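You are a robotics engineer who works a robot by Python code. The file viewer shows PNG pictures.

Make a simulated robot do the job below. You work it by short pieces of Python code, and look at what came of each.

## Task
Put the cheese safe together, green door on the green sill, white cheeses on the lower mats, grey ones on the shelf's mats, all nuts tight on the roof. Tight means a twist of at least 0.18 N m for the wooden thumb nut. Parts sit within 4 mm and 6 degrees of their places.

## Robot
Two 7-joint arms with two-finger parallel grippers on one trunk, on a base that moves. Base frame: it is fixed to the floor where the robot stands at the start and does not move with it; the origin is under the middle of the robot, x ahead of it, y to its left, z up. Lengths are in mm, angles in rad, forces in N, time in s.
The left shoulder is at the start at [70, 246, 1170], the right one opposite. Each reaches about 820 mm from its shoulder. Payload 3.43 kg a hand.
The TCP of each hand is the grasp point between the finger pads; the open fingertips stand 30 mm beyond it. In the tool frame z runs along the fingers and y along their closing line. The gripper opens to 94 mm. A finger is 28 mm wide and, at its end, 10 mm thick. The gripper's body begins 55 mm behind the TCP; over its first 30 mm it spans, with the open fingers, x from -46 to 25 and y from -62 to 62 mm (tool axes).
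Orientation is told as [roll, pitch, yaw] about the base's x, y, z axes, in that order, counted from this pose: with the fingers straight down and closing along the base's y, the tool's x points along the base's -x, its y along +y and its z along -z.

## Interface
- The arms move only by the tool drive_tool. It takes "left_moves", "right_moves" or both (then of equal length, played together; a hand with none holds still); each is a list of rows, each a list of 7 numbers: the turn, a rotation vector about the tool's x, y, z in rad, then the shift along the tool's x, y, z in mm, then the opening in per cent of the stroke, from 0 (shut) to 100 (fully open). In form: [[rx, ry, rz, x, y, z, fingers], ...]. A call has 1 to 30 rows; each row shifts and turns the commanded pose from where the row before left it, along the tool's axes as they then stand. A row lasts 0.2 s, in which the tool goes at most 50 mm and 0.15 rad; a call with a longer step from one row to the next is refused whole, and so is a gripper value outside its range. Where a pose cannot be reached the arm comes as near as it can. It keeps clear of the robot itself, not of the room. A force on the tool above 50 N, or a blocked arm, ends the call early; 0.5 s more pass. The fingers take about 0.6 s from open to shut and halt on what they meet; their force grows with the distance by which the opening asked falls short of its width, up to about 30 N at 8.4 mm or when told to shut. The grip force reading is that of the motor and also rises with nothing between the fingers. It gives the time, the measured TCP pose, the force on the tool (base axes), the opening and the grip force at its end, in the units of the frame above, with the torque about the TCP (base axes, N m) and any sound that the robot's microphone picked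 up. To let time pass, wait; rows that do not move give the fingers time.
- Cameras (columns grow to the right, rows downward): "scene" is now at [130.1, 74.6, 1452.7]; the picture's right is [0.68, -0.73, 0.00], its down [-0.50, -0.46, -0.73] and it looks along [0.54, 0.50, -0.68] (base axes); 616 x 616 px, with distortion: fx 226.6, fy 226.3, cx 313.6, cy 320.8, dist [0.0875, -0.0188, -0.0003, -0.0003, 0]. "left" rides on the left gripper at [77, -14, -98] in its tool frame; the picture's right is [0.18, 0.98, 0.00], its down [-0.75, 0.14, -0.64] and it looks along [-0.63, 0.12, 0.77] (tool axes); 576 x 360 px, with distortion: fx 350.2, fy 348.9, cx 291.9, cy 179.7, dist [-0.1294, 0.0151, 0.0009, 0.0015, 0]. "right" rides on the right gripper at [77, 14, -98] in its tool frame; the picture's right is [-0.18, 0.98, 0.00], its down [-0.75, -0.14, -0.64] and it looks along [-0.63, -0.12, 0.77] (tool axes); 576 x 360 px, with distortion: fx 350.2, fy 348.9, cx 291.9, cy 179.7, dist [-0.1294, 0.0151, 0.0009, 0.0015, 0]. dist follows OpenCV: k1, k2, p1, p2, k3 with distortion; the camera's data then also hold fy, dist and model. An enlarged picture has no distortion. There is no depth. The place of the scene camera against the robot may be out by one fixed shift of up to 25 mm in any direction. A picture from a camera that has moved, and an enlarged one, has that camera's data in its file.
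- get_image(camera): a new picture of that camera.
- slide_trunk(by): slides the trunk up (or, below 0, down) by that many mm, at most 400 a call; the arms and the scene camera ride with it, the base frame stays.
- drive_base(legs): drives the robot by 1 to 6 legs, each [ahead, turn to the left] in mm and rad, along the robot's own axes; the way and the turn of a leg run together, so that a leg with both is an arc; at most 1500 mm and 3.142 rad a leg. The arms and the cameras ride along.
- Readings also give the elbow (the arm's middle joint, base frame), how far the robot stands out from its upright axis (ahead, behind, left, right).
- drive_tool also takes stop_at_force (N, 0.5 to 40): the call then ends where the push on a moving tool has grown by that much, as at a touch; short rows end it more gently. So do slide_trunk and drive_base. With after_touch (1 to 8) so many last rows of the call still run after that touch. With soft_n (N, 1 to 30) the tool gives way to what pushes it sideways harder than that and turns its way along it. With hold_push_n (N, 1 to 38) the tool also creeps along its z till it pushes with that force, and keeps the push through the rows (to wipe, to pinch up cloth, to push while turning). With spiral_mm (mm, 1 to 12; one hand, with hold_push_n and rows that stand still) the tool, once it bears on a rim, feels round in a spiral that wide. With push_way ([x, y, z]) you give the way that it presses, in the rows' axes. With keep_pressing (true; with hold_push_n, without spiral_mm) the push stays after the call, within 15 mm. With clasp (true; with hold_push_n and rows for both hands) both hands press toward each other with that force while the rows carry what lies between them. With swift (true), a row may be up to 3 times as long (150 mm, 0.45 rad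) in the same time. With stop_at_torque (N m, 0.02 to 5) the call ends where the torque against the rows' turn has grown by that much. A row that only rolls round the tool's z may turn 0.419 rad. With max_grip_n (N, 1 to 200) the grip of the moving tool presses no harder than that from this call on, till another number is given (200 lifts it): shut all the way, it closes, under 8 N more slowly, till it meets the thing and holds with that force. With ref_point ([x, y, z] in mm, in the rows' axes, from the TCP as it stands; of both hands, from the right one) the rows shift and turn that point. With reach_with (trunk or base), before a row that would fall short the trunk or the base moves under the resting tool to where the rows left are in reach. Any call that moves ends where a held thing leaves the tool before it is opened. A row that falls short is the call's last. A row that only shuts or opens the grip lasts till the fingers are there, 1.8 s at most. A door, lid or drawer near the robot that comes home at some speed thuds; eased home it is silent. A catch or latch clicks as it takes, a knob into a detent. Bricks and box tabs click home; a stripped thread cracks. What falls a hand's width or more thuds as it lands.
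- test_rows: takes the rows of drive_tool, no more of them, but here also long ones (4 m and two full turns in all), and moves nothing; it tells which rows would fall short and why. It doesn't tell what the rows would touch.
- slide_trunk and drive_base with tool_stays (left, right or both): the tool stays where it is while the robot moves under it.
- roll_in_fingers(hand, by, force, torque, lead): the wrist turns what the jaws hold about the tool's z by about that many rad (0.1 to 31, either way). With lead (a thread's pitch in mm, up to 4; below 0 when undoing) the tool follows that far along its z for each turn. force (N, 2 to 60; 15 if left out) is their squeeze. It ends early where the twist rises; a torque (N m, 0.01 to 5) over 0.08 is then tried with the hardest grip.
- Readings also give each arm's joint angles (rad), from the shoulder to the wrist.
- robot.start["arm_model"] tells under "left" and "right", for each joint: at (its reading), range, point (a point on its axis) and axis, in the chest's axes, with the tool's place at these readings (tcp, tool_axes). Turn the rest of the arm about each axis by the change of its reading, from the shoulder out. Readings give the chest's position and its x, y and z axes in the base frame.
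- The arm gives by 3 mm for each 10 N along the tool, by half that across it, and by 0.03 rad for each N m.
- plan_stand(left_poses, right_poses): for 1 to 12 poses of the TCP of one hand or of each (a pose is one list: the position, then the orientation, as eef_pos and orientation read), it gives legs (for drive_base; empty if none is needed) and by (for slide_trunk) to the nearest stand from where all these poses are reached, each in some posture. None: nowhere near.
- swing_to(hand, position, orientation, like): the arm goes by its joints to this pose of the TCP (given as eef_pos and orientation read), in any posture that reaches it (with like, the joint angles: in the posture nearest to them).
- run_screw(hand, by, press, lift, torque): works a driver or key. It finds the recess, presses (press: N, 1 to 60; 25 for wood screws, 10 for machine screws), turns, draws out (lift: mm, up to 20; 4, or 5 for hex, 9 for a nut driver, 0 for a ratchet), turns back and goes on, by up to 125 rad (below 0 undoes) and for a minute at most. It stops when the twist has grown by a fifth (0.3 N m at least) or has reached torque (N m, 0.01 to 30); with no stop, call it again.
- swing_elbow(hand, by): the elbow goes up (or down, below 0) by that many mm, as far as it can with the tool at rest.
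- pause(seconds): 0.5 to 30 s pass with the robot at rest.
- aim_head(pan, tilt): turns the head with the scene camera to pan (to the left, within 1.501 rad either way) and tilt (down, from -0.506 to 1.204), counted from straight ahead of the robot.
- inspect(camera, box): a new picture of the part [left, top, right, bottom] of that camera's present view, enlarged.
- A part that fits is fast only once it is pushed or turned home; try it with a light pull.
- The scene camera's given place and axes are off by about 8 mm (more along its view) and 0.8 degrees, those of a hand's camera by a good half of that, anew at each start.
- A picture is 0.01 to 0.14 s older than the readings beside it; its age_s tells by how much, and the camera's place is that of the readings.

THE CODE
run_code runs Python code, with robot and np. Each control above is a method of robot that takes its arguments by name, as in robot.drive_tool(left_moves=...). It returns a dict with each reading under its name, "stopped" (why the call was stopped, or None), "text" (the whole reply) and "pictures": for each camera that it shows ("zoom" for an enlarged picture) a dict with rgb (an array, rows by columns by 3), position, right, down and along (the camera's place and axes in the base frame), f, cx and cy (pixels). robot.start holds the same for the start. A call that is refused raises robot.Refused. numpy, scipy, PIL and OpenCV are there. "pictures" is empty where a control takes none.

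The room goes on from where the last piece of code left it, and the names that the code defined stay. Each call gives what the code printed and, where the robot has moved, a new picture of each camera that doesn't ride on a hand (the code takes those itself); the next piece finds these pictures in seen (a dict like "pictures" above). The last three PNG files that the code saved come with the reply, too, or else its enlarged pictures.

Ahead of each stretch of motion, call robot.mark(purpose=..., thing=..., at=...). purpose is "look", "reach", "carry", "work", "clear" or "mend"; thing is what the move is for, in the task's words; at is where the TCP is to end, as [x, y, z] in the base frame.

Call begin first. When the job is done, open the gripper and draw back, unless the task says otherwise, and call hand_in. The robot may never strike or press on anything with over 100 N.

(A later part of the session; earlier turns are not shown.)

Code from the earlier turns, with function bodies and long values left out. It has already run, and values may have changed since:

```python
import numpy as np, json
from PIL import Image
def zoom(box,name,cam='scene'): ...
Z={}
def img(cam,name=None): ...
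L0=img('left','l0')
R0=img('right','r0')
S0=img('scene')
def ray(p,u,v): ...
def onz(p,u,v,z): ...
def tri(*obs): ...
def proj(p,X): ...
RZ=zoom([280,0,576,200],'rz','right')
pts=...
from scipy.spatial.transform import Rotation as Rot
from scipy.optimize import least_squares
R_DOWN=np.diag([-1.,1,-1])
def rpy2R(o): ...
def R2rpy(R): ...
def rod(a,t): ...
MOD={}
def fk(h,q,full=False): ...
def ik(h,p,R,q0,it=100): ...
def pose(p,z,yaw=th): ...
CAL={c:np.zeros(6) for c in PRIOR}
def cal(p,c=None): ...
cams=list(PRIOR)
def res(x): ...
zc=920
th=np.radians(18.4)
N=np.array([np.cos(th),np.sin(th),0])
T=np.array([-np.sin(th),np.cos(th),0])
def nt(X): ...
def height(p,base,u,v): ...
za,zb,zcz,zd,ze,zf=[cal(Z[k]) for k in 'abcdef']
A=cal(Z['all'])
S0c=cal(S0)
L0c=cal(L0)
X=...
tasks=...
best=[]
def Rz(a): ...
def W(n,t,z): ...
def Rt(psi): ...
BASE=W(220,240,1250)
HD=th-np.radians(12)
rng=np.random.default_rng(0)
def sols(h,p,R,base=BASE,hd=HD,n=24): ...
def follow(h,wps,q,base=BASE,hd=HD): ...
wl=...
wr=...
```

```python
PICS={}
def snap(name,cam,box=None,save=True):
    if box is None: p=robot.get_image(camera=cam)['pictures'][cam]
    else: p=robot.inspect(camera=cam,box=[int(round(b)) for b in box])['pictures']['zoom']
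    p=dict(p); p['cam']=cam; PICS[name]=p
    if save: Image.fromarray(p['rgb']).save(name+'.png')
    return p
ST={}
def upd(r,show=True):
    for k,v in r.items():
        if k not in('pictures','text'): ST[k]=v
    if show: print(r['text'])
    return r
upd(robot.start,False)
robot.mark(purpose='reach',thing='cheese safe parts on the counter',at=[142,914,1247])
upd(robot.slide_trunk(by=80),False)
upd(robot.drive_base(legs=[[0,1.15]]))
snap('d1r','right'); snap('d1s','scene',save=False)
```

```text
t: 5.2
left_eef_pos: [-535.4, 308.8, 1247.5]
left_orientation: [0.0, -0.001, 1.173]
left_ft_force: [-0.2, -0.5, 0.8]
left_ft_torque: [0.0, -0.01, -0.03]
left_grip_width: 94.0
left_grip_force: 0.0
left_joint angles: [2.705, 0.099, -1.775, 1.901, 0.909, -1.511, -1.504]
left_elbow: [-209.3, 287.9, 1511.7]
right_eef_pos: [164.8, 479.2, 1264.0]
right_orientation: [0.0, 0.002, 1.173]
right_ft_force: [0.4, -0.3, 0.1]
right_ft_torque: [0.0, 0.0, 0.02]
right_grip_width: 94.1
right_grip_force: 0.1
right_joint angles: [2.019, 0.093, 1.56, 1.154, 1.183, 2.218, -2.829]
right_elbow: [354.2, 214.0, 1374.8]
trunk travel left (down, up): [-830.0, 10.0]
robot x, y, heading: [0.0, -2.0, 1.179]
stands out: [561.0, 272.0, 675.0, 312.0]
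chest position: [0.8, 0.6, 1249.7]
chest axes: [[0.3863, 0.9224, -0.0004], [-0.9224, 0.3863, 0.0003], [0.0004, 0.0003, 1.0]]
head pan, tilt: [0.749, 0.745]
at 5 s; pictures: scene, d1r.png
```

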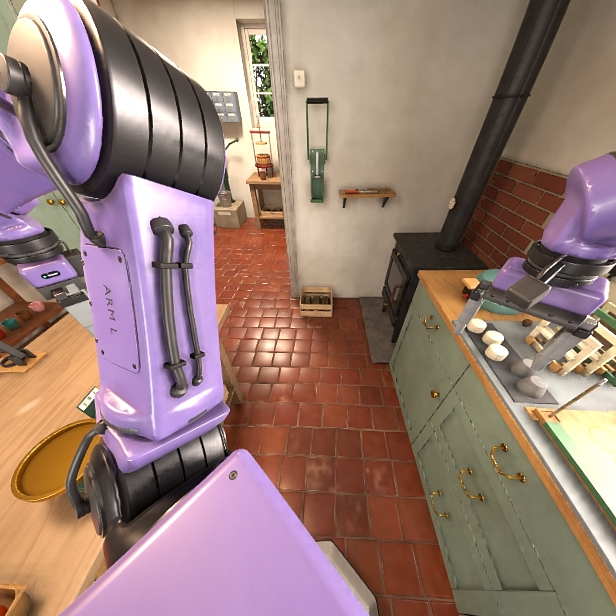

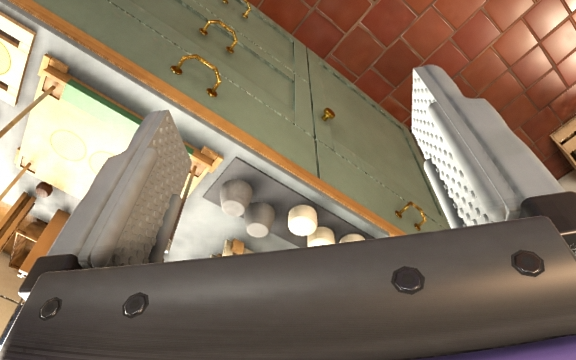

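```python
snap('d1rz','right',[190,130,382,250],save=False)
snap('d1rz2','right',[0,40,192,160],save=False)
upd(robot.drive_base(legs=[[330,0]]))
snap('d2r','right'); snap('d2s','scene',save=False)
```

```text
t: 8.1
left_eef_pos: [-409.9, 609.6, 1247.2]
left_orientation: [0.001, 0.0, 1.171]
left_ft_force: [-0.5, -0.5, -0.1]
left_ft_torque: [0.03, 0.01, -0.01]
left_grip_width: 94.0
left_grip_force: 0.0
left_joint angles: [2.705, 0.099, -1.777, 1.902, 0.909, -1.511, -1.504]
left_elbow: [-81.0, 590.0, 1510.5]
right_eef_pos: [289.8, 776.5, 1264.8]
right_orientation: [0.001, 0.0, 1.171]
right_ft_force: [-0.4, -0.3, -0.5]
right_ft_torque: [0.02, -0.01, 0.02]
right_grip_width: 94.1
right_grip_force: 0.1
right_joint angles: [2.019, 0.093, 1.56, 1.154, 1.185, 2.218, -2.827]
right_elbow: [480.9, 513.0, 1376.2]
trunk travel left (down, up): [-830.0, 10.0]
robot x, y, heading: [123.7, 302.3, 1.171]
stands out: [559.0, 272.0, 676.0, 311.0]
chest position: [125.6, 300.4, 1250.6]
chest axes: [[0.3885, 0.9215, 0.0007], [-0.9215, 0.3885, -0.0002], [-0.0004, -0.0006, 1.0]]
head pan, tilt: [0.749, 0.745]
at 8 s; pictures: scene, d2r.png
```

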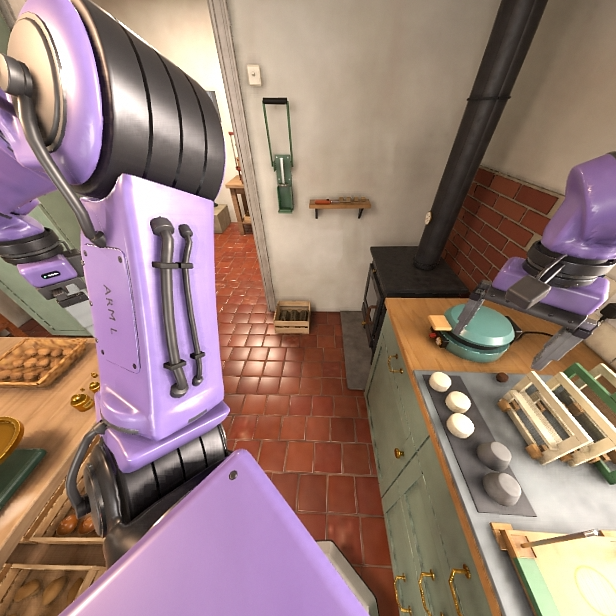

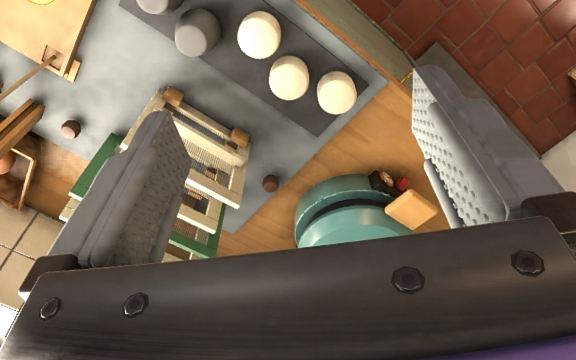

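```python
snap('d2rz1','right',[110,0,390,175])
snap('d2rz2','right',[0,0,192,120],save=False)
snap('d2rz3','right',[30,80,310,255],save=False)
snap('d2sz1','scene',[410,350,550,520])
snap('d2sz2','scene',[486,350,616,480])
snap('d2sz3','scene',[486,486,616,616],save=False)
```

```text
at 8 s; pictures: d2rz1.png, d2sz1.png, d2sz2.png
```

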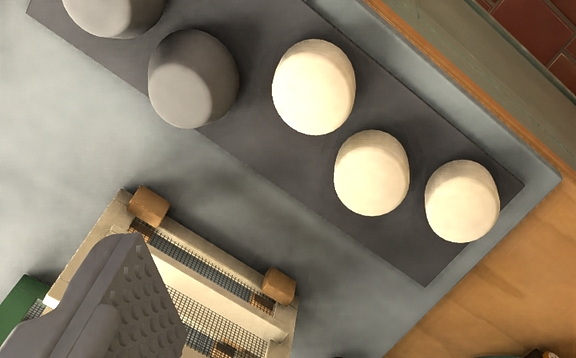

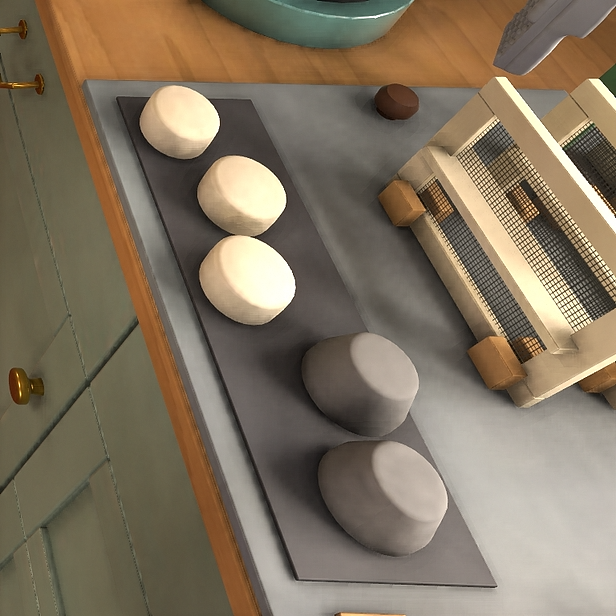

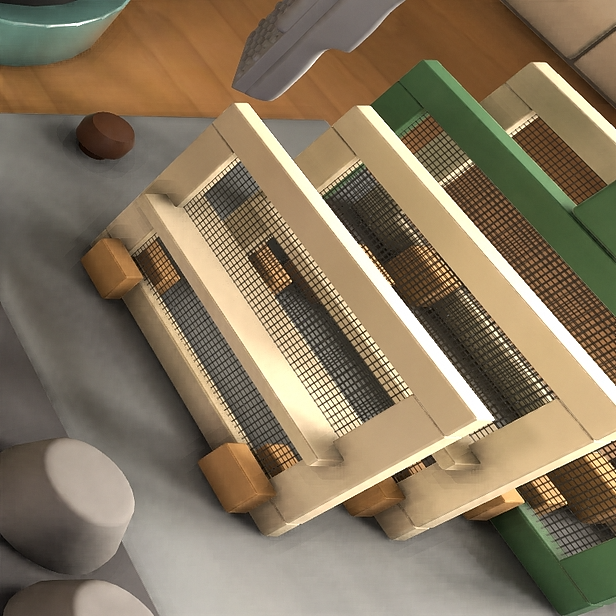

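```python
upd(robot.drive_base(legs=[[0,-1.05]]),False)
robot.mark(purpose='look',thing='cheese safe parts',at=ST['left_eef_pos'])
upd(robot.aim_head(pan=0.33,tilt=0.93))
snap('s3','scene',save=False); snap('r3','right'); snap('l3','left')
```

```text
t: 12.6
left_eef_pos: [104.8, 919.3, 1247.4]
left_orientation: [0.0, 0.001, 0.159]
left_ft_force: [0.2, 0.5, 0.2]
left_ft_torque: [0.02, -0.01, -0.01]
left_grip_width: 94.0
left_grip_force: 0.1
left_joint angles: [2.707, 0.098, -1.775, 1.901, 0.908, -1.511, -1.503]
left_elbow: [258.6, 623.4, 1509.5]
right_eef_pos: [619.3, 414.7, 1263.3]
right_orientation: [0.0, 0.001, 0.16]
right_ft_force: [0.1, 0.6, -0.2]
right_ft_torque: [0.01, -0.03, -0.03]
right_grip_width: 94.1
right_grip_force: 0.1
right_joint angles: [2.019, 0.093, 1.56, 1.155, 1.185, 2.218, -2.827]
right_elbow: [493.8, 113.6, 1375.3]
trunk travel left (down, up): [-830.0, 10.0]
robot x, y, heading: [126.3, 302.2, 0.163]
stands out: [561.0, 272.0, 676.0, 311.0]
chest position: [126.0, 300.0, 1249.3]
chest axes: [[0.9871, 0.1599, -0.0001], [-0.1599, 0.9871, -0.0003], [0.0001, 0.0003, 1.0]]
head pan, tilt: [0.33, 0.93]
at 13 s; pictures: scene, r3.png, l3.png
```

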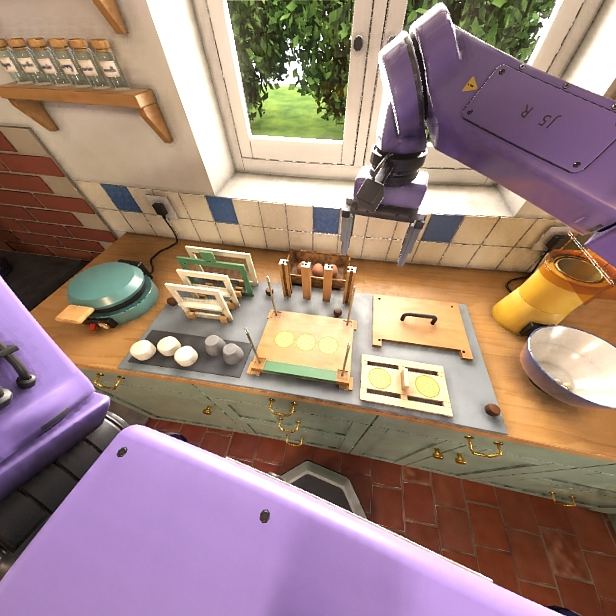

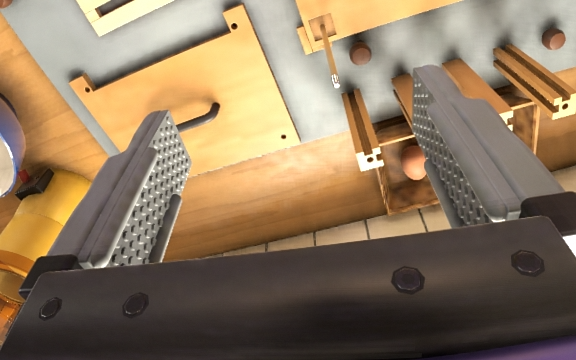

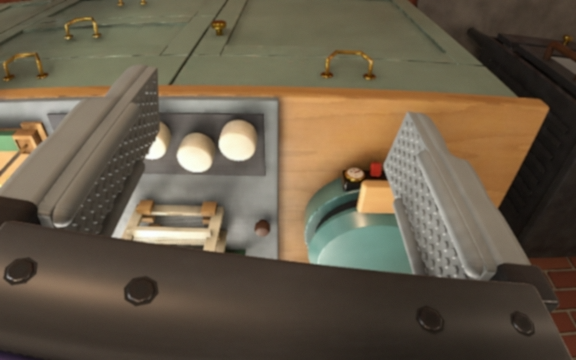

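```python
snap('sA','scene',[242,280,362,400])
snap('sB','scene',[262,235,365,338])
snap('sC','scene',[160,232,263,335])
```

```text
at 13 s; pictures: sA.png, sB.png, sC.png
```

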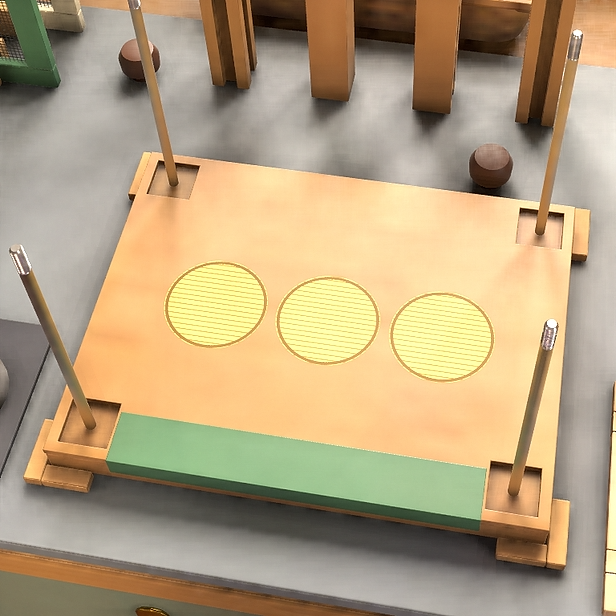

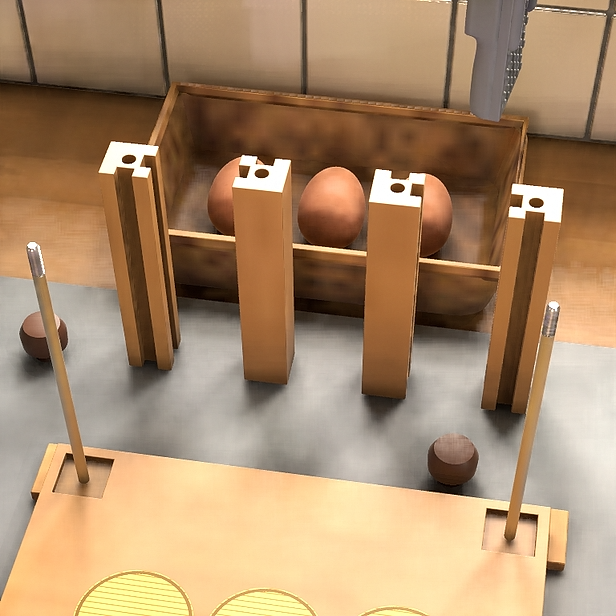

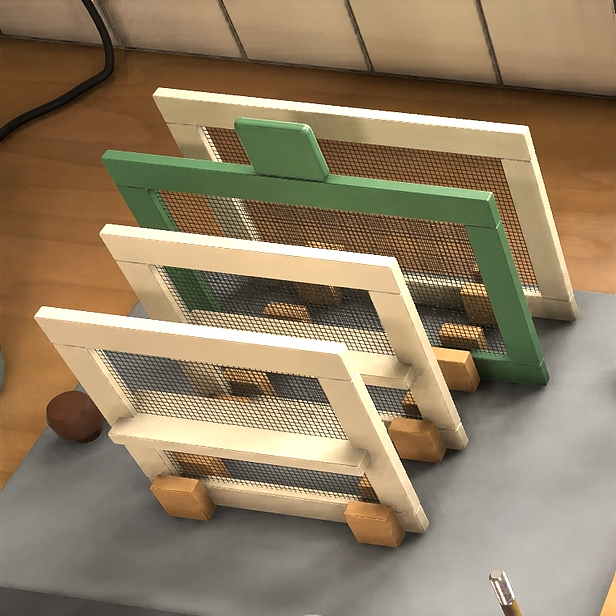

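```python
snap('sD','scene',[366,272,478,384])
snap('sE','scene',[355,330,458,433])
snap('sF','scene',[115,280,255,420])
```

```text
at 13 s; pictures: sD.png, sE.png, sF.png
```

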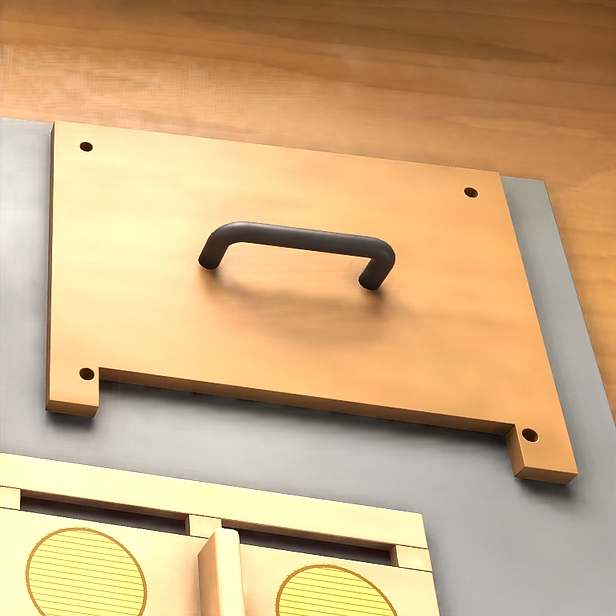

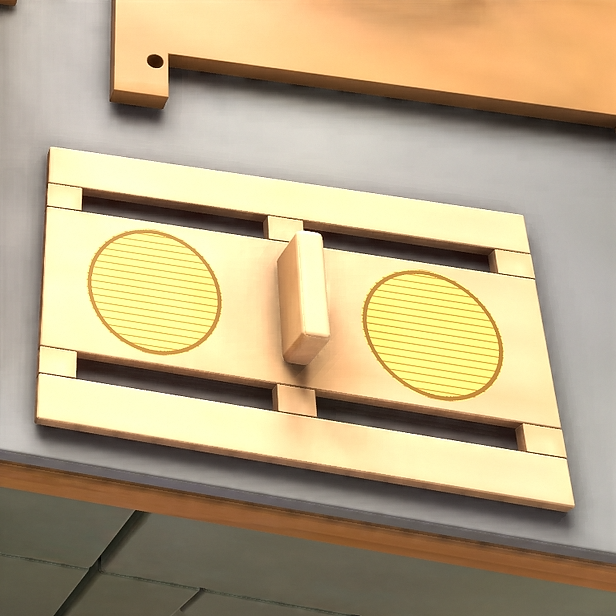

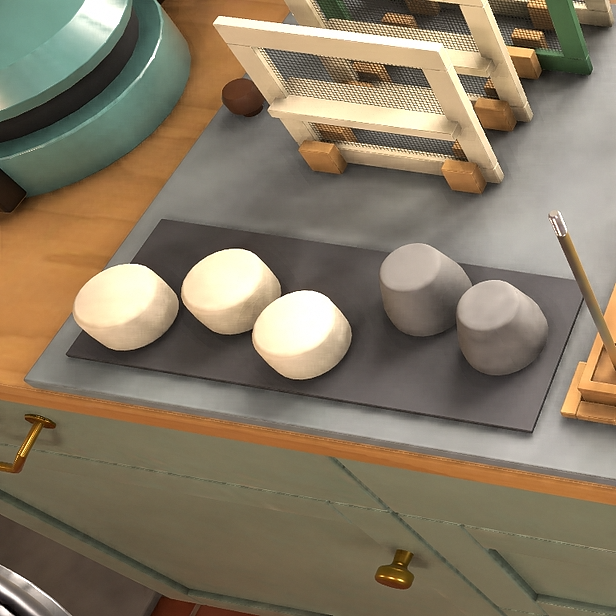

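```python
snap('rA','right',[280,0,424,90])
snap('rB','right',[280,90,424,180])
snap('rC','right',[416,20,576,120])
snap('rD','right',[60,0,310,156],save=False)
snap('lA','left',[130,90,330,215],save=False)
snap('lB','left',[110,180,290,292],save=False)
snap('lC','left',[0,100,96,160],save=False)
```

```text
at 13 s; pictures: rA.png, rB.png, rC.png
```

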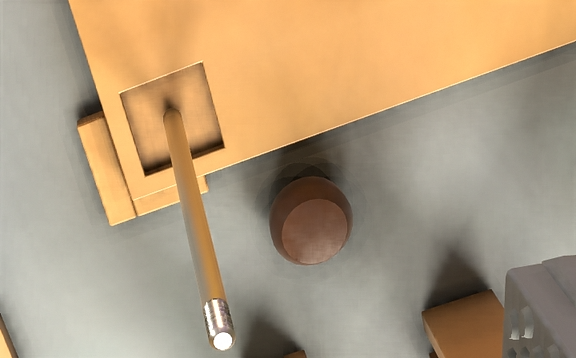

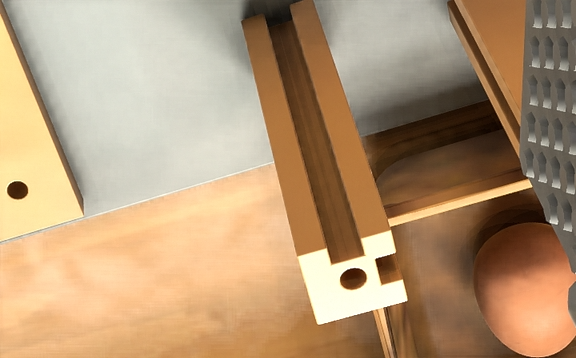

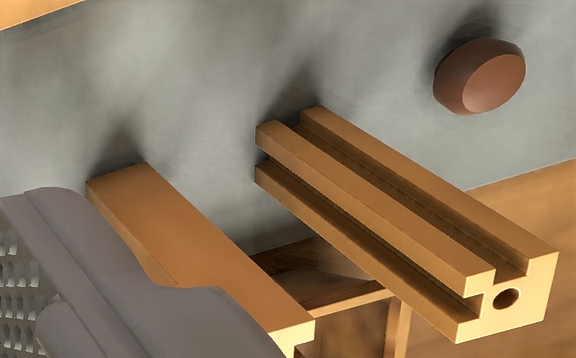

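```python
def show(*names):
    for n in names: Image.fromarray(PICS[n]['rgb']).save(n+'_v.png')
show('rD','d2rz2','d2sz3')
```

```text
at 13 s; pictures: rD_v.png, d2rz2_v.png, d2sz3_v.png
```

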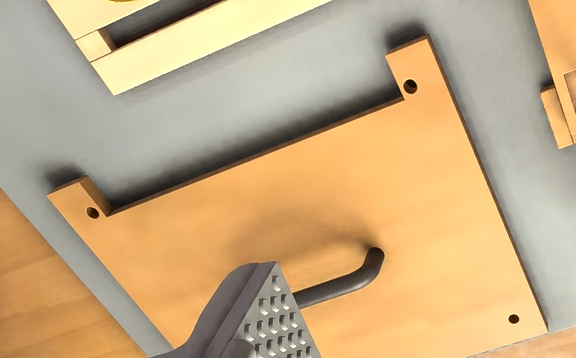

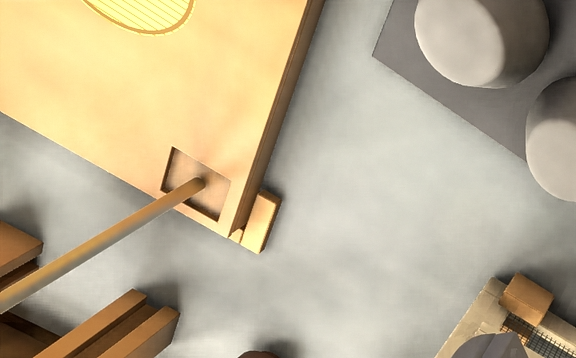

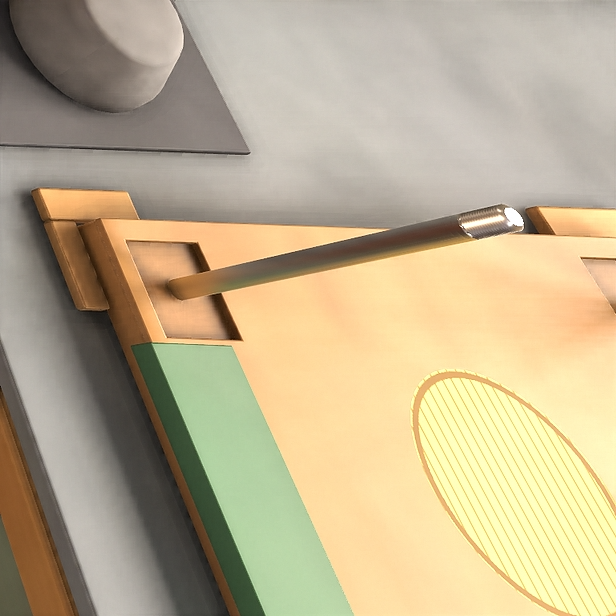

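```python
show('lA','lB','lC')
```

```text
at 13 s; pictures: lA_v.png, lB_v.png, lC_v.png
```

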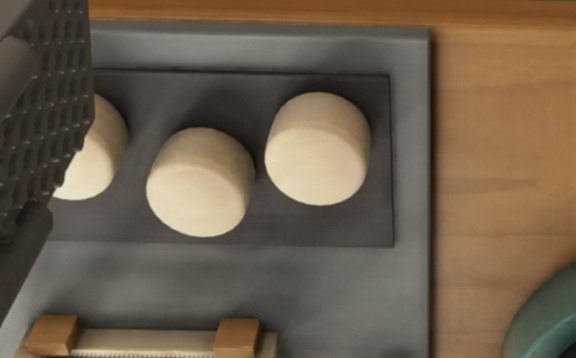

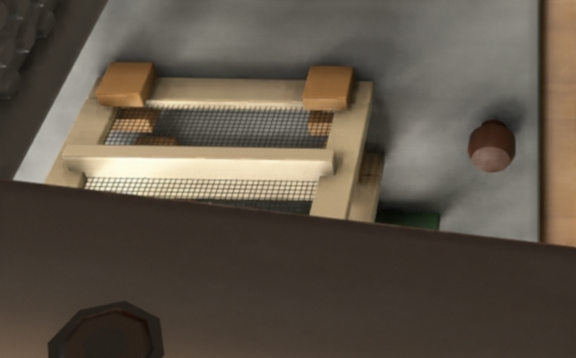

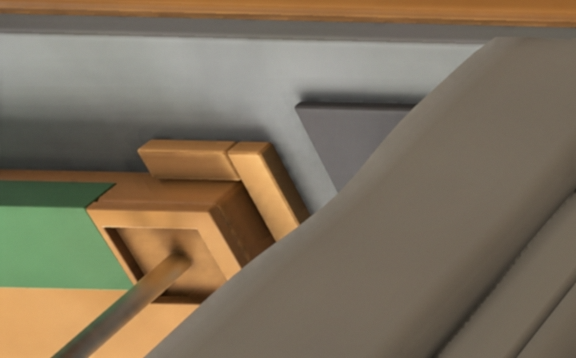

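```python
show('d1rz','d1rz2','d2rz3')
```

```text
at 13 s; pictures: d1rz_v.png, d1rz2_v.png, d2rz3_v.png
```

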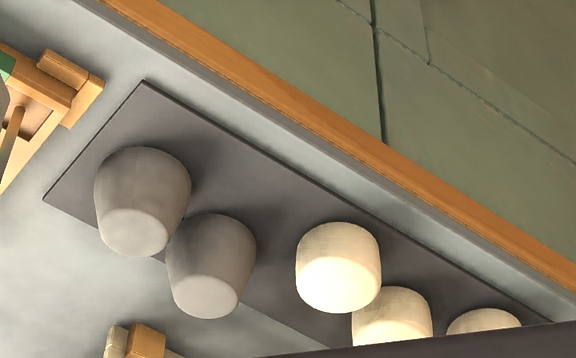

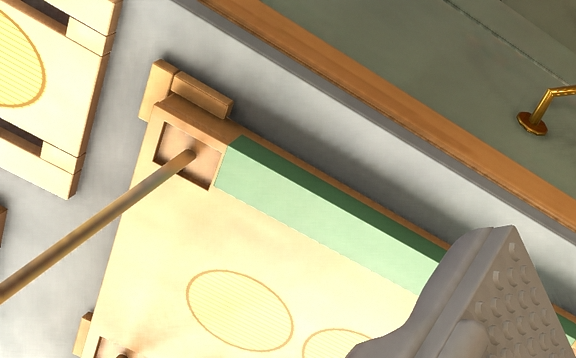

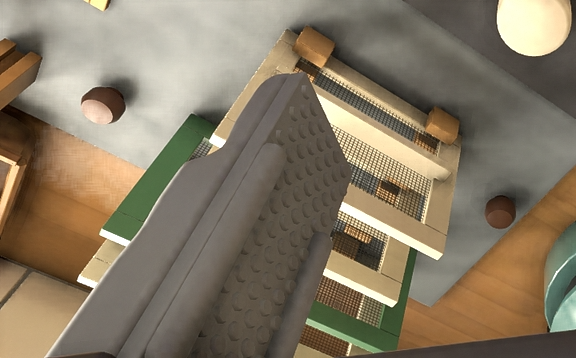

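```python
for k in Z: PICS['Z'+k]=Z[k]
PICS['RZ']=RZ
OBS=[]
def add(pic,sig=1.5,**kw):
    for k,(u,v) in kw.items(): OBS.append((k,pic,u,v,sig))
add('sA',cBLbl=(158,162),cBLbr=(200,165),cBLfr=(190,199),cBLfl=(147,194),cBRbl=(519,208),cBRbr=(564,214),cBRfr=(561,250),cBRfl=(515,243),
 cFLbl=(72,398),cFLbr=(123,403),cFLfr=(106,449),cFLfl=(56,441),cFRbl=(488,461),cFRbr=(542,469),cFRfr=(539,517),cFRfl=(484,510),
 tFL=(16,250),tFR=(551,324),tBR=(578,34),bBL=(151,152),bBR=(575,208),bFR=(550,531),bFL=(44,447),m1=(215.5,304),m2=(327.5,320.5),m3=(442,337),n2=(491,158))
add('sB',p1=(128.5,159),p2=(262,173),p3=(397,187.5),p4=(536,203),tBL=(32,246),tBR=(554,305),cBLbl=(66,453),cBLbr=(114,459),cBLfr=(102,499),cBLfl=(52,492),cBRbl=(486,508),cBRbr=(539,515),cBRfr=(534,558),cBRfl=(482,550),n2=(455,449))
add('sD',rBL=(86,146.5),rBR=(470.5,192),rFL=(87,373.5),rFR=(530,435))
add('sE',shBL=(51,148),shBR=(523,215),shFR=(574,505),shFL=(35,418),rFL=(155,61))
add('sF',slBL=(162,219),slFL=(67,354),slFR=(532,430),matFL=(25,380))
add('rA',cBRfr=(119,94),cBRfl=(203,61),cBRbl=(225,148),cBRbr=(145,177),tBR=(223,340),n2=(315,231),bBR=(136,200))
add('rB',p4=(353,278),rBL=(17,190))
add('rC',p1=(506,298),n3=(492,82))
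add('rD',rFR=(93,213),rFL=(410,86.5),rBL=(514,319),shBR=(114,95))
add('d2rz2',cBLbl=(219,222),cBLfl=(231,180),cBLfr=(172,147),cBLbr=(160,190),bBL=(229,238),slBR=(373,54))
add('d2sz3',cFLfl=(126,240),cFLbl=(198,243),cFLbr=(243,341),cFLfr=(167,340),tFL=(513,216),slBR=(249,152),bFL=(102,219))
add('d2sz1',slFL=(117,97),slBL=(251,99),slBR=(496,585),slFR=(297,579),matFL=(88,81),n4=(403,99))
add('d2rz1',slFL=(524,184),slBL=(425,287),slBR=(26,12),matFL=(562,180))
add('lA',slFL=(389,75),slBL=(394,247),matFL=(430,40))
add('lB',n4=(491,159))
add('lC',cFLfr=(103,227),cFLfl=(197,229),bFL=(209,211),slFR=(298,107))
add('d1rz',slFR=(142,81),slBR=(43,199))
add('d1rz2',cFRfr=(164,121),cFRfl=(221,152),cFRbl=(209,190),cFRbr=(152,160),m3=(240,310),shBL=(69,199))
add('Zb',tFL=(33,91),tFR=(427,191),tBR=(545,35),m1=(219,266),m2=(308,292),m3=(404,320),bBR=(563,256),bBL=(208,163),bFR=(445,466),n2=(502,205),n3=(228,92))
add('Zc',p1=(113,134),p2=(213,154),p3=(317,174),p4=(427,197),tBR=(385,221),tFR=(255,393))
add('Za',tBL=(520,141),tFL=(337,283),s1FL=(101,151),s1FR=(300,196),s1BR=(307,189),s2FL=(166,115),s2FR=(359,154),dFL=(187,77),dFR=(447,128),kFL=(237,48),kFR=(493,95),n4=(117,262),slBR=(397,482),slFR=(287,590))
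add('Ze',rFL=(80,265),rFR=(480,377),rBR=(496,203),rBL=(146,119))
add('Zd',shFL=(62,320),shFR=(526,477),shBR=(564,271),shBL=(150,150))
add('Zl1',slFR=(179,118)); add('Zl2',matFL=(370,135)); add('RZ',rFR=(202,314),rFL=(517,191)); add('Zr1',shFR=(448,84),matFR=(88,223)); add('Zall',matFR=(581,506))
add('sC',s1FL=(34,315),s1BL=(41,306),s1FR=(339,353),s1BR=(345,343),s2FL=(100,233),s2BL=(106,225),s2FR=(390,267),s2BR=(396,258),dFL=(101,158),dBL=(106,150),dFR=(490,200),dBR=(494,192),kFL=(153,95),kBL=(158,88),kFR=(524,134),kBR=(528,126))
add('d2sz2',s1FL=(233,103),s1BL=(246,102),s1FR=(477,419),s1BR=(493,420),s2FL=(358,106),s2BL=(371,106),dFL=(426,60),dBL=(438,60),kFL=(533,63),kBL=(546,62))
add('d2rz3',s1FL=(443,252),s1BL=(440,260),s2FL=(398,299),s2BL=(395,306),dFR=(103,229),dBR=(100,235),kFR=(80,273),kBR=(78,279),n3=(98,108),n4=(501,217))
def vkey(p): return (p['cam'],)+tuple(np.round(p['position'],1))
def pM(p):
    M=np.stack([p['right'],p['down'],p['along']],1); U,_,Vt=np.linalg.svd(M); return U@Vt
def fproj(p,pos,M,X):
    c=(X-pos)@M; x=c[...,0]/c[...,2]; y=c[...,1]/c[...,2]
    if 'dist' in p:
        k1,k2,p1,p2,k3=p['dist']; r2=x*x+y*y; f=1+k1*r2+k2*r2*r2
        x,y=x*f+2*p1*x*y+p2*(r2+2*x*x), y*f+p1*(r2+2*y*y)+2*p2*x*y
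    return np.stack([p['f']*x+p['cx'],p.get('fy',p['f'])*y+p['cy']],-1)
VC={}; PT={}; SSH=np.zeros(3)
def headR(p):
    r=np.array(p['right']); return Rz(np.arctan2(r[0],-r[1]))
def campose(p,C,v,ssh):
    M=pM(p); pos=np.array(p['position'])+M@C[:3]+v[:3]
    if p['cam']=='scene':
        pan=0.33 if p['position'][2]>1480 and p['position'][0]>190 else 0.749
        pos=pos+headR(p)@Rz(-pan)@ssh
    return pos,Rot.from_rotvec(v[3:]).as_matrix()@M@Rot.from_rotvec(C[3:]).as_matrix()
def cal(p):
    pos,M=campose(p,CAL[p['cam']],VC.get(vkey(p),np.zeros(6)),SSH)
    q=dict(p); q['position']=pos; q['right'],q['down'],q['along']=M.T; return q
def BA(extra=None,verbose=True):
    global SSH
    from collections import Counter
    cnt=Counter(); [cnt.update([(o[0])]) for o in {(o[0],vkey(PICS[o[1]])) for o in OBS}]
    ob=[o for o in OBS if cnt[o[0]]>=2]
    names=sorted({o[0] for o in ob}); ni={n:i for i,n in enumerate(names)}
    views=sorted({vkey(PICS[o[1]]) for o in ob}); vi={v:i for i,v in enumerate(views)}
    bypic={}
    for o in ob: bypic.setdefault(o[1],[]).append(o)
    arr={k:(np.array([ni[o[0]] for o in v]),np.array([o[2:4] for o in v],float),np.array([o[4] for o in v])[:,None]) for k,v in bypic.items()}
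    nv=len(views); o1=21; o2=21+6*nv
    def res(x):
        X=x[o2:].reshape(-1,3); r=[]
        for k,(idx,uv,sg) in arr.items():
            p=PICS[k]; ci=cams.index(p['cam']); j=vi[vkey(p)]
            pos,M=campose(p,x[6*ci:6*ci+6],x[o1+6*j:o1+6*j+6],x[18:21])
            r.append(((fproj(p,pos,M,X[idx])-uv)/sg).ravel())
        for i,c in enumerate(cams): r+= [x[6*i:6*i+3]/(5 if c=='scene' else 3),x[6*i+3:6*i+6]/(.009 if c=='scene' else .005)]
        r.append(x[18:21]/12)
        V=x[o1:o2].reshape(-1,6); r+=[(V[:,:3]/.5).ravel(),(V[:,3:]/.001).ravel()]
        if extra: r.append(np.array(extra(lambda n:X[ni[n]])))
        return np.concatenate(r)
    X0=[PT[n] if n in PT else tri(*[(cal(PICS[o[1]]),o[2],o[3]) for o in ob if o[0]==n])[0] for n in names]
    x0=np.r_[np.concatenate([CAL[c] for c in cams]),SSH,np.concatenate([VC.get(v,np.zeros(6)) for v in views]),np.concatenate(X0)]
    s=least_squares(res,x0,x_scale='jac',loss='soft_l1',f_scale=1.5,max_nfev=25)
    x=s.x
    for i,c in enumerate(cams): CAL[c]=x[6*i:6*i+6]
    SSH=x[18:21]
    for v,j in vi.items(): VC[v]=x[o1+6*j:o1+6*j+6]
    for n,i in ni.items(): PT[n]=x[o2+3*i:o2+3*i+3]
    cov=np.linalg.inv(s.jac.T@s.jac); sd=np.sqrt(np.diag(cov))
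    if verbose:
        for i,c in enumerate(cams): print(c,CAL[c][:3],np.degrees(CAL[c][3:]),'sd',sd[6*i:6*i+3],np.degrees(sd[6*i+3:6*i+6]))
        print('shift',SSH)
        bad=[]; al=[]
        for o in ob:
            e=proj(cal(PICS[o[1]]),PT[o[0]])[0]-o[2:4]; al.append(e)
            if np.linalg.norm(e)>2.5: bad.append((o[0],o[1],e.round(1).tolist()))
        print('rms',np.sqrt(np.mean(np.square(al))),'bad',bad)
    return {n:sd[o2+3*i:o2+3*i+3] for n,i in ni.items()}
def flat(g):
    r=[]
    for grp,s in [(['tFL','tFR','tBL','tBR'],.3),(['p1','p2','p3','p4'],.2),(['rFL','rFR','rBL','rBR'],.2),(['shFL','shFR','shBL','shBR'],.3),(['slFL','slFR','slBL','slBR'],.3),(['bFL','bFR','bBL','bBR']+['c'+a+b for a in('FL','FR','BL','BR') for b in('fl','fr','bl','br')],.3),(['n2','n3','n4'],.3),(['matFL','matFR'],.5),(['m1','m2','m3'],.2)]:
        z=np.array([g(n)[2] for n in grp]); r+=list((z-z.mean())/s)
    return r
import time; t0=time.time()
CAL={c:np.zeros(6) for c in cams}
SD=BA(flat); print(time.time()-t0)
for n in sorted(PT): print(n,nt(PT[n]),SD[n])
```

```text
scene [-0.02  0.75 -2.31] [-0.08 -0.07  0.32] sd [3.19 3.7  4.09] [0.13 0.11 0.12]
left [1.24 7.05 4.08] [-0.55  0.12 -0.28] sd [2.32 3.94 2.55] [0.4  0.18 0.13]
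right [0.74 3.47 1.11] [-0.29 -0.06 -0.06] sd [1.77 2.78 2.39] [0.2  0.15 0.13]
shift [-2.13 -0.29  0.84]
rms 1.761149309805642 bad [('cFLbr', 'sA', [-3.1, 0.5]), ('tFL', 'sA', [1.8, -3.5]), ('tFR', 'sA', [-2.1, -2.1]), ('tBR', 'sA', [-0.2, 5.5]), ('bFR', 'sA', [4.3, 0.8]), ('bFL', 'sA', [-2.1, 3.0]), ('p1', 'sB', [-2.5, 3.8]), ('p4', 'sB', [-0.1, 3.0]), ('tBR', 'sB', [0.1, 7.4]), ('cBRfr', 'sB', [1.5, -2.2]), ('slBL', 'sF', [-2.4, 1.8]), ('slFL', 'sF', [-2.4, 5.6]), ('slFR', 'sF', [1.9, 2.7]), ('matFL', 'sF', [-0.3, 3.4]), ('cBRfr', 'rA', [0.5, -2.6]), ('tBR', 'rA', [1.7, 6.2]), ('slBR', 'd2rz2', [0.5, 2.9]), ('slBR', 'd2sz3', [-1.4, 3.9]), ('slBR', 'd2sz1', [-0.7, 3.6]), ('slFR', 'd2sz1', [2.3, 4.0]), ('n4', 'd2sz1', [2.1, -3.0]), ('matFL', 'd2rz1', [-2.6, 0.4]), ('n4', 'lB', [-1.5, -3.5]), ('slFR', 'd1rz', [-3.2, 1.1]), ('m3', 'd1rz2', [6.2, -0.3]), ('tBR', 'Zb', [-0.1, 3.8]), ('bBR', 'Zb', [-2.1, -7.8]), ('bBL', 'Zb', [-2.1, -6.8]), ('bFR', 'Zb', [-3.2, -4.3]), ('n3', 'Zb', [-3.0, 0.1]), ('p1', 'Zc', [-3.0, 0.1]), ('tBR', 'Zc', [0.2, 4.6]), ('s1FR', 'Za', [2.7, 2.3]), ('s1BR', 'Za', [1.9, 4.5]), ('dFR', 'Za', [1.0, -2.7]), ('kFL', 'Za', [3.4, 1.4]), ('n4', 'Za', [-5.1, -1.8]), ('slBR', 'Za', [-3.9, -3.1]), ('slFR', 'Za', [-3.0, -1.1]), ('slFR', 'Zl1', [3.8, -1.0]), ('matFR', 'Zall', [1.2, 2.5]), ('s1FL', 'sC', [0.3, 3.2]), ('s1BL', 'sC', [-0.9, 2.5]), ('s1FR', 'sC', [1.7, -2.1]), ('dFL', 'sC', [1.4, -2.2]), ('s1FR', 'd2sz2', [-0.7, -3.8]), ('s1BR', 'd2sz2', [-0.3, -3.6]), ('dFL', 'd2sz2', [-2.1, -2.0]), ('s1FL', 'd2rz3', [3.0, 4.1]), ('s2FL', 'd2rz3', [2.7, 2.9])]
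19.696527004241943
bBL [788.95 463.95 949.93] [2.62 2.2  3.14]
bBR [788.81 199.2  949.99] [2.6  1.97 3.14]
bFL [584.46 465.25 950.04] [2.   1.74 3.13]
bFR [583.08 197.63 950.01] [2.2  2.04 3.14]
cBLbl [782.91 457.79 950.  ] [2.57 2.16 3.14]
cBLbr [783.45 430.91 950.05] [2.56 2.09 3.13]
cBLfl [756.46 457.55 950.03] [2.47 2.08 3.13]
cBLfr [756.86 430.86 950.  ] [2.48 2.05 3.13]
cBRbl [782.88 231.56 950.05] [2.58 1.93 3.14]
cBRbr [782.76 204.8  950.06] [2.6  1.92 3.14]
cBRfl [756.16 231.74 950.06] [2.47 1.87 3.13]
cBRfr [756.04 204.95 950.03] [2.53 1.87 3.14]
cFLbl [616.66 459.31 950.11] [2.09 1.83 3.14]
cFLbr [617.07 432.6  950.02] [2.09 1.79 3.14]
cFLfl [590.06 459.34 950.19] [2.   1.74 3.13]
cFLfr [590.12 432.24 950.09] [2.01 1.71 3.13]
cFRbl [614.89 233.53 950.1 ] [2.25 1.69 3.14]
cFRbr [614.96 206.   950.09] [2.25 1.66 3.14]
cFRfl [588.22 232.9  950.1 ] [2.14 1.63 3.14]
cFRfr [588.79 205.88 950.07] [2.17 1.61 3.14]
dBL [ 876.12  775.15 1048.33] [4.43 5.63 4.84]
dBR [ 861.91  550.55 1060.79] [3.23 2.66 3.41]
dFL [ 873.3   777.97 1045.71] [3.92 5.21 4.19]
dFR [ 856.15  550.88 1059.61] [3.07 2.68 3.36]
kBL [ 934.39  776.78 1046.01] [4.82 5.83 4.81]
kBR [ 913.92  549.94 1061.96] [3.47 2.81 3.47]
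kFL [ 928.58  777.35 1045.5 ] [4.3  5.33 4.26]
kFR [ 908.85  549.88 1060.2 ] [3.32 2.84 3.42]
m1 [693.54 399.89 938.88] [2.58 2.29 3.68]
m2 [692.9  334.1  938.89] [2.6  2.14 3.68]
m3 [692.99 266.98 938.92] [2.71 1.98 3.68]
matFL [542.57 824.69 922.64] [2.15 2.27 3.31]
matFR [ 540.71 -161.57  922.75] [2.25 2.14 3.38]
n2 [819.67 252.24 948.48] [2.67 2.   3.21]
n3 [873.08 496.24 948.51] [2.81 2.45 3.2 ]
n4 [775.99 797.59 948.34] [2.86 2.75 3.22]
p1 [ 887.09  436.67 1062.9 ] [2.87 2.59 3.24]
p2 [ 889.69  366.39 1062.83] [3.14 2.44 3.24]
p3 [ 889.58  297.49 1062.84] [3.17 2.33 3.24]
p4 [ 886.94  227.73 1062.87] [2.98 2.12 3.24]
rBL [904.38 118.83 935.43] [3.1  2.19 3.19]
rBR [ 903.   -107.92  935.44] [3.49 2.44 3.19]
rFL [737.05 119.47 935.46] [2.49 1.88 3.19]
rFR [ 736.33 -107.85  935.44] [2.76 2.17 3.19]
s1BL [ 753.31  740.15 1054.31] [3.04 3.75 3.9 ]
s1BR [ 759.77  590.04 1049.7 ] [3.23 3.38 3.85]
s1FL [ 747.58  740.3  1053.46] [2.88 3.69 3.64]
s1FR [ 754.11  590.6  1049.07] [3.34 3.56 3.94]
s2BL [ 813.42  739.34 1054.19] [3.3  3.82 3.84]
s2FL [ 808.45  740.17 1052.69] [3.13 3.85 3.68]
s2FR [ 808.74  587.13 1053.1 ] [3.64 4.4  4.41]
shBL [684.08 167.66 930.14] [2.39 1.76 3.22]
shBR [683.34 -47.28 930.23] [2.52 1.99 3.22]
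shFL [554.49 168.87 930.07] [1.98 1.59 3.23]
shFR [554.16 -47.47 930.1 ] [2.11 1.8  3.22]
slBL [668.55 804.91 928.75] [2.42 2.46 3.15]
slBR [666.88 490.06 928.86] [2.2  1.96 3.15]
slFL [559.72 804.22 928.7 ] [2.17 2.28 3.15]
slFR [560.85 489.4  928.89] [1.99 1.8  3.13]
tBL [ 780.11  448.36 1101.52] [2.71 2.3  3.12]
tBR [ 774.57  217.91 1102.07] [2.66 1.89 3.13]
tFL [ 611.89  449.41 1101.55] [2.21 1.9  3.1 ]
tFR [ 610.45  220.47 1101.71] [2.36 1.75 3.11]
at 13 s; pictures: none, as the robot has not moved
```

```python
class _S: pass
def gn(res,x0,it=12,hub=2.0,**kw):
    x=np.array(x0,float)
    for k in range(it):
        r=res(x); J=np.empty((len(r),len(x)))
        for i in range(len(x)):
            xx=x.copy(); xx[i]+=1e-5; J[:,i]=(res(xx)-r)/1e-5
        w=np.sqrt(np.minimum(1,hub/np.maximum(np.abs(r),1e-9))) if k>=2 else np.ones(len(r))
        dx=np.linalg.lstsq(J*w[:,None],-r*w,rcond=None)[0]; x+=dx
        if np.abs(dx).max()<2e-2 and k>=3: break
    s=_S(); s.x=x; s.jac=J*w[:,None]; s.fun=res(x); return s
_ls=least_squares
least_squares=lambda res,x0,**kw: gn(res,x0)
t0=time.time(); SD=BA(flat); print(time.time()-t0)
for n in sorted(PT): print(n,nt(PT[n]),SD[n])
for v in VC: print(v,VC[v][:3],VC[v][3:]*1000)
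```

```text
scene [ 1.27 -0.66  0.91] [ 0.32 -0.29  0.18] sd [2.55 3.34 3.54] [0.1  0.08 0.09]
left [3.57 5.76 5.98] [-0.29  0.27 -0.2 ] sd [1.71 2.08 1.92] [0.21 0.15 0.1 ]
right [-0.18  4.49  2.79] [-0.33 -0.   -0.04] sd [1.3  1.88 1.87] [0.14 0.11 0.09]
shift [-11.6   -7.94   1.35]
rms 0.7426856541366395 bad [('n4', 'd2sz1', [1.1, -3.4]), ('n3', 'Zb', [-0.9, 2.5])]
9.691962480545044
bBL [793.72 465.58 941.12] [1.67 1.54 2.36]
bBR [794.39 196.99 941.02] [1.55 1.43 2.36]
bFL [586.   464.87 941.11] [1.29 1.23 2.35]
bFR [585.54 195.29 941.09] [1.35 1.22 2.36]
cBLbl [787.87 459.04 941.1 ] [1.63 1.51 2.36]
cBLbr [788.56 431.65 941.17] [1.63 1.48 2.36]
cBLfl [760.96 458.63 941.14] [1.58 1.46 2.36]
cBLfr [761.47 431.45 941.1 ] [1.57 1.44 2.36]
cBRbl [788.52 229.71 941.1 ] [1.53 1.41 2.36]
cBRbr [788.46 202.37 941.1 ] [1.53 1.41 2.36]
cBRfl [761.11 229.82 941.12] [1.47 1.36 2.36]
cBRfr [761.16 202.44 941.07] [1.48 1.36 2.36]
cFLbl [618.47 459.   941.16] [1.37 1.31 2.36]
cFLbr [619.   431.71 941.09] [1.36 1.29 2.36]
cFLfl [591.65 458.93 941.27] [1.3  1.23 2.35]
cFLfr [591.74 431.47 941.12] [1.3  1.22 2.36]
cFRbl [618.14 230.26 941.14] [1.43 1.23 2.36]
cFRbr [618.39 202.29 941.12] [1.43 1.22 2.36]
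cFRfl [591.06 229.57 941.14] [1.37 1.19 2.36]
cFRfr [591.78 202.12 941.11] [1.38 1.18 2.36]
dBL [ 860.46  765.16 1059.22] [3.15 4.15 3.62]
dBR [ 864.12  552.92 1057.23] [2.35 1.94 2.75]
dFL [ 857.59  767.34 1056.21] [2.57 3.4  3.04]
dFR [ 856.82  552.94 1057.81] [2.1  1.88 2.57]
kBL [ 918.18  767.48 1056.64] [3.57 4.4  3.72]
kBR [ 916.5   552.55 1058.69] [2.57 2.06 2.79]
kFL [ 911.74  767.2  1056.26] [2.82 3.54 3.08]
kFR [ 909.64  552.13 1058.83] [2.27 2.   2.6 ]
m1 [688.5  396.37 942.78] [1.71 1.68 2.68]
m2 [688.22 330.82 942.79] [1.72 1.58 2.68]
m3 [687.99 264.45 942.78] [1.77 1.39 2.68]
matFL [541.74 828.44 918.02] [1.52 1.61 2.52]
matFR [ 542.27 -167.48  918.11] [1.46 1.36 2.61]
n2 [823.93 250.89 943.68] [1.64 1.46 2.48]
n3 [877.88 498.15 943.65] [1.81 1.73 2.47]
n4 [777.73 801.64 943.57] [1.9  1.88 2.48]
p1 [ 888.14  435.11 1063.62] [1.9  1.86 2.51]
p2 [ 888.64  365.47 1063.62] [2.16 1.88 2.51]
p3 [ 888.86  296.23 1063.63] [2.18 1.79 2.51]
p4 [ 888.22  226.15 1063.62] [1.92 1.57 2.51]
rBL [909.65 116.25 931.32] [1.84 1.61 2.44]
rBR [ 909.87 -112.92  931.31] [2.23 1.77 2.44]
rFL [739.98 116.45 931.33] [1.51 1.37 2.44]
rFR [ 740.06 -113.01  931.29] [1.68 1.51 2.44]
s1BL [ 750.08  739.3  1055.26] [2.17 2.74 3.04]
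s1BR [ 747.55  583.1  1058.07] [2.02 2.1  2.73]
s1FL [ 741.36  736.87 1057.13] [1.94 2.43 2.74]
s1FR [ 741.87  583.57 1057.24] [2.   2.09 2.73]
s2BL [ 809.2   737.9  1056.11] [2.44 2.9  3.08]
s2FL [ 801.59  736.7  1056.76] [2.15 2.58 2.77]
s2FR [ 799.37  581.63 1059.42] [2.69 3.51 3.44]
shBL [685.31 165.23 926.18] [1.52 1.28 2.44]
shBR [686.16 -51.83 926.23] [1.51 1.39 2.44]
shFL [554.44 165.66 926.15] [1.26 1.15 2.44]
shFR [555.39 -52.29 926.09] [1.29 1.2  2.44]
slBL [669.13 809.06 922.7 ] [1.68 1.71 2.38]
slBR [668.48 490.93 922.77] [1.4  1.32 2.37]
slFL [559.77 808.24 922.65] [1.5  1.56 2.37]
slFR [561.23 490.79 922.64] [1.27 1.24 2.35]
tBL [ 773.63  445.   1105.08] [1.77 1.68 2.37]
tBR [ 773.57  216.17 1105.17] [1.55 1.37 2.36]
tFL [ 604.62  445.17 1105.11] [1.4  1.31 2.36]
tFR [ 604.32  216.65 1105.12] [1.46 1.22 2.37]
('left', np.float64(1.1), np.float64(599.0), np.float64(1264.9)) [-0.13  0.16 -0.2 ] [0.22 0.49 0.15]
('left', np.float64(32.3), np.float64(891.6), np.float64(1344.0)) [0.34 0.04 0.17] [-0.02 -0.69  0.08]
('right', np.float64(122.3), np.float64(413.5), np.float64(1362.3)) [0.04 0.43 0.05] [ 0.65 -0.16  0.63]
('right', np.float64(246.1), np.float64(712.2), np.float64(1363.9)) [ 0.74 -0.23 -0.14] [-0.12 -1.1  -1.06]
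('right', np.float64(426.4), np.float64(48.5), np.float64(1282.8)) [0.08 0.64 0.02] [ 0.85 -0.06  0.32]
('right', np.float64(540.9), np.float64(417.4), np.float64(1362.0)) [-0.42 -0.09  0.1 ] [-0.08  0.8   0.12]
('scene', np.float64(107.5), np.float64(447.8), np.float64(1532.6)) [-2.46  0.02 -0.24] [0.16 3.28 2.1 ]
('scene', np.float64(130.1), np.float64(74.6), np.float64(1452.7)) [ 0.35 -0.87  0.23] [-1.43 -0.35 -1.85]
('scene', np.float64(259.3), np.float64(353.2), np.float64(1513.5)) [ 0.03 -0.09  0.  ] [-0.41 -0.18 -0.02]
at 13 s; pictures: none, as the robot has not moved
```

```python
snap('g1','scene',[310,110,470,270])
im=Image.fromarray(PICS['d2s']['rgb']).crop((430,200,616,386)).resize((744,744),Image.LANCZOS); im.save('g2.png')
snap('g3','scene',[250,420,400,570])
```

```text
at 13 s; pictures: g1.png, g2.png, g3.png
```

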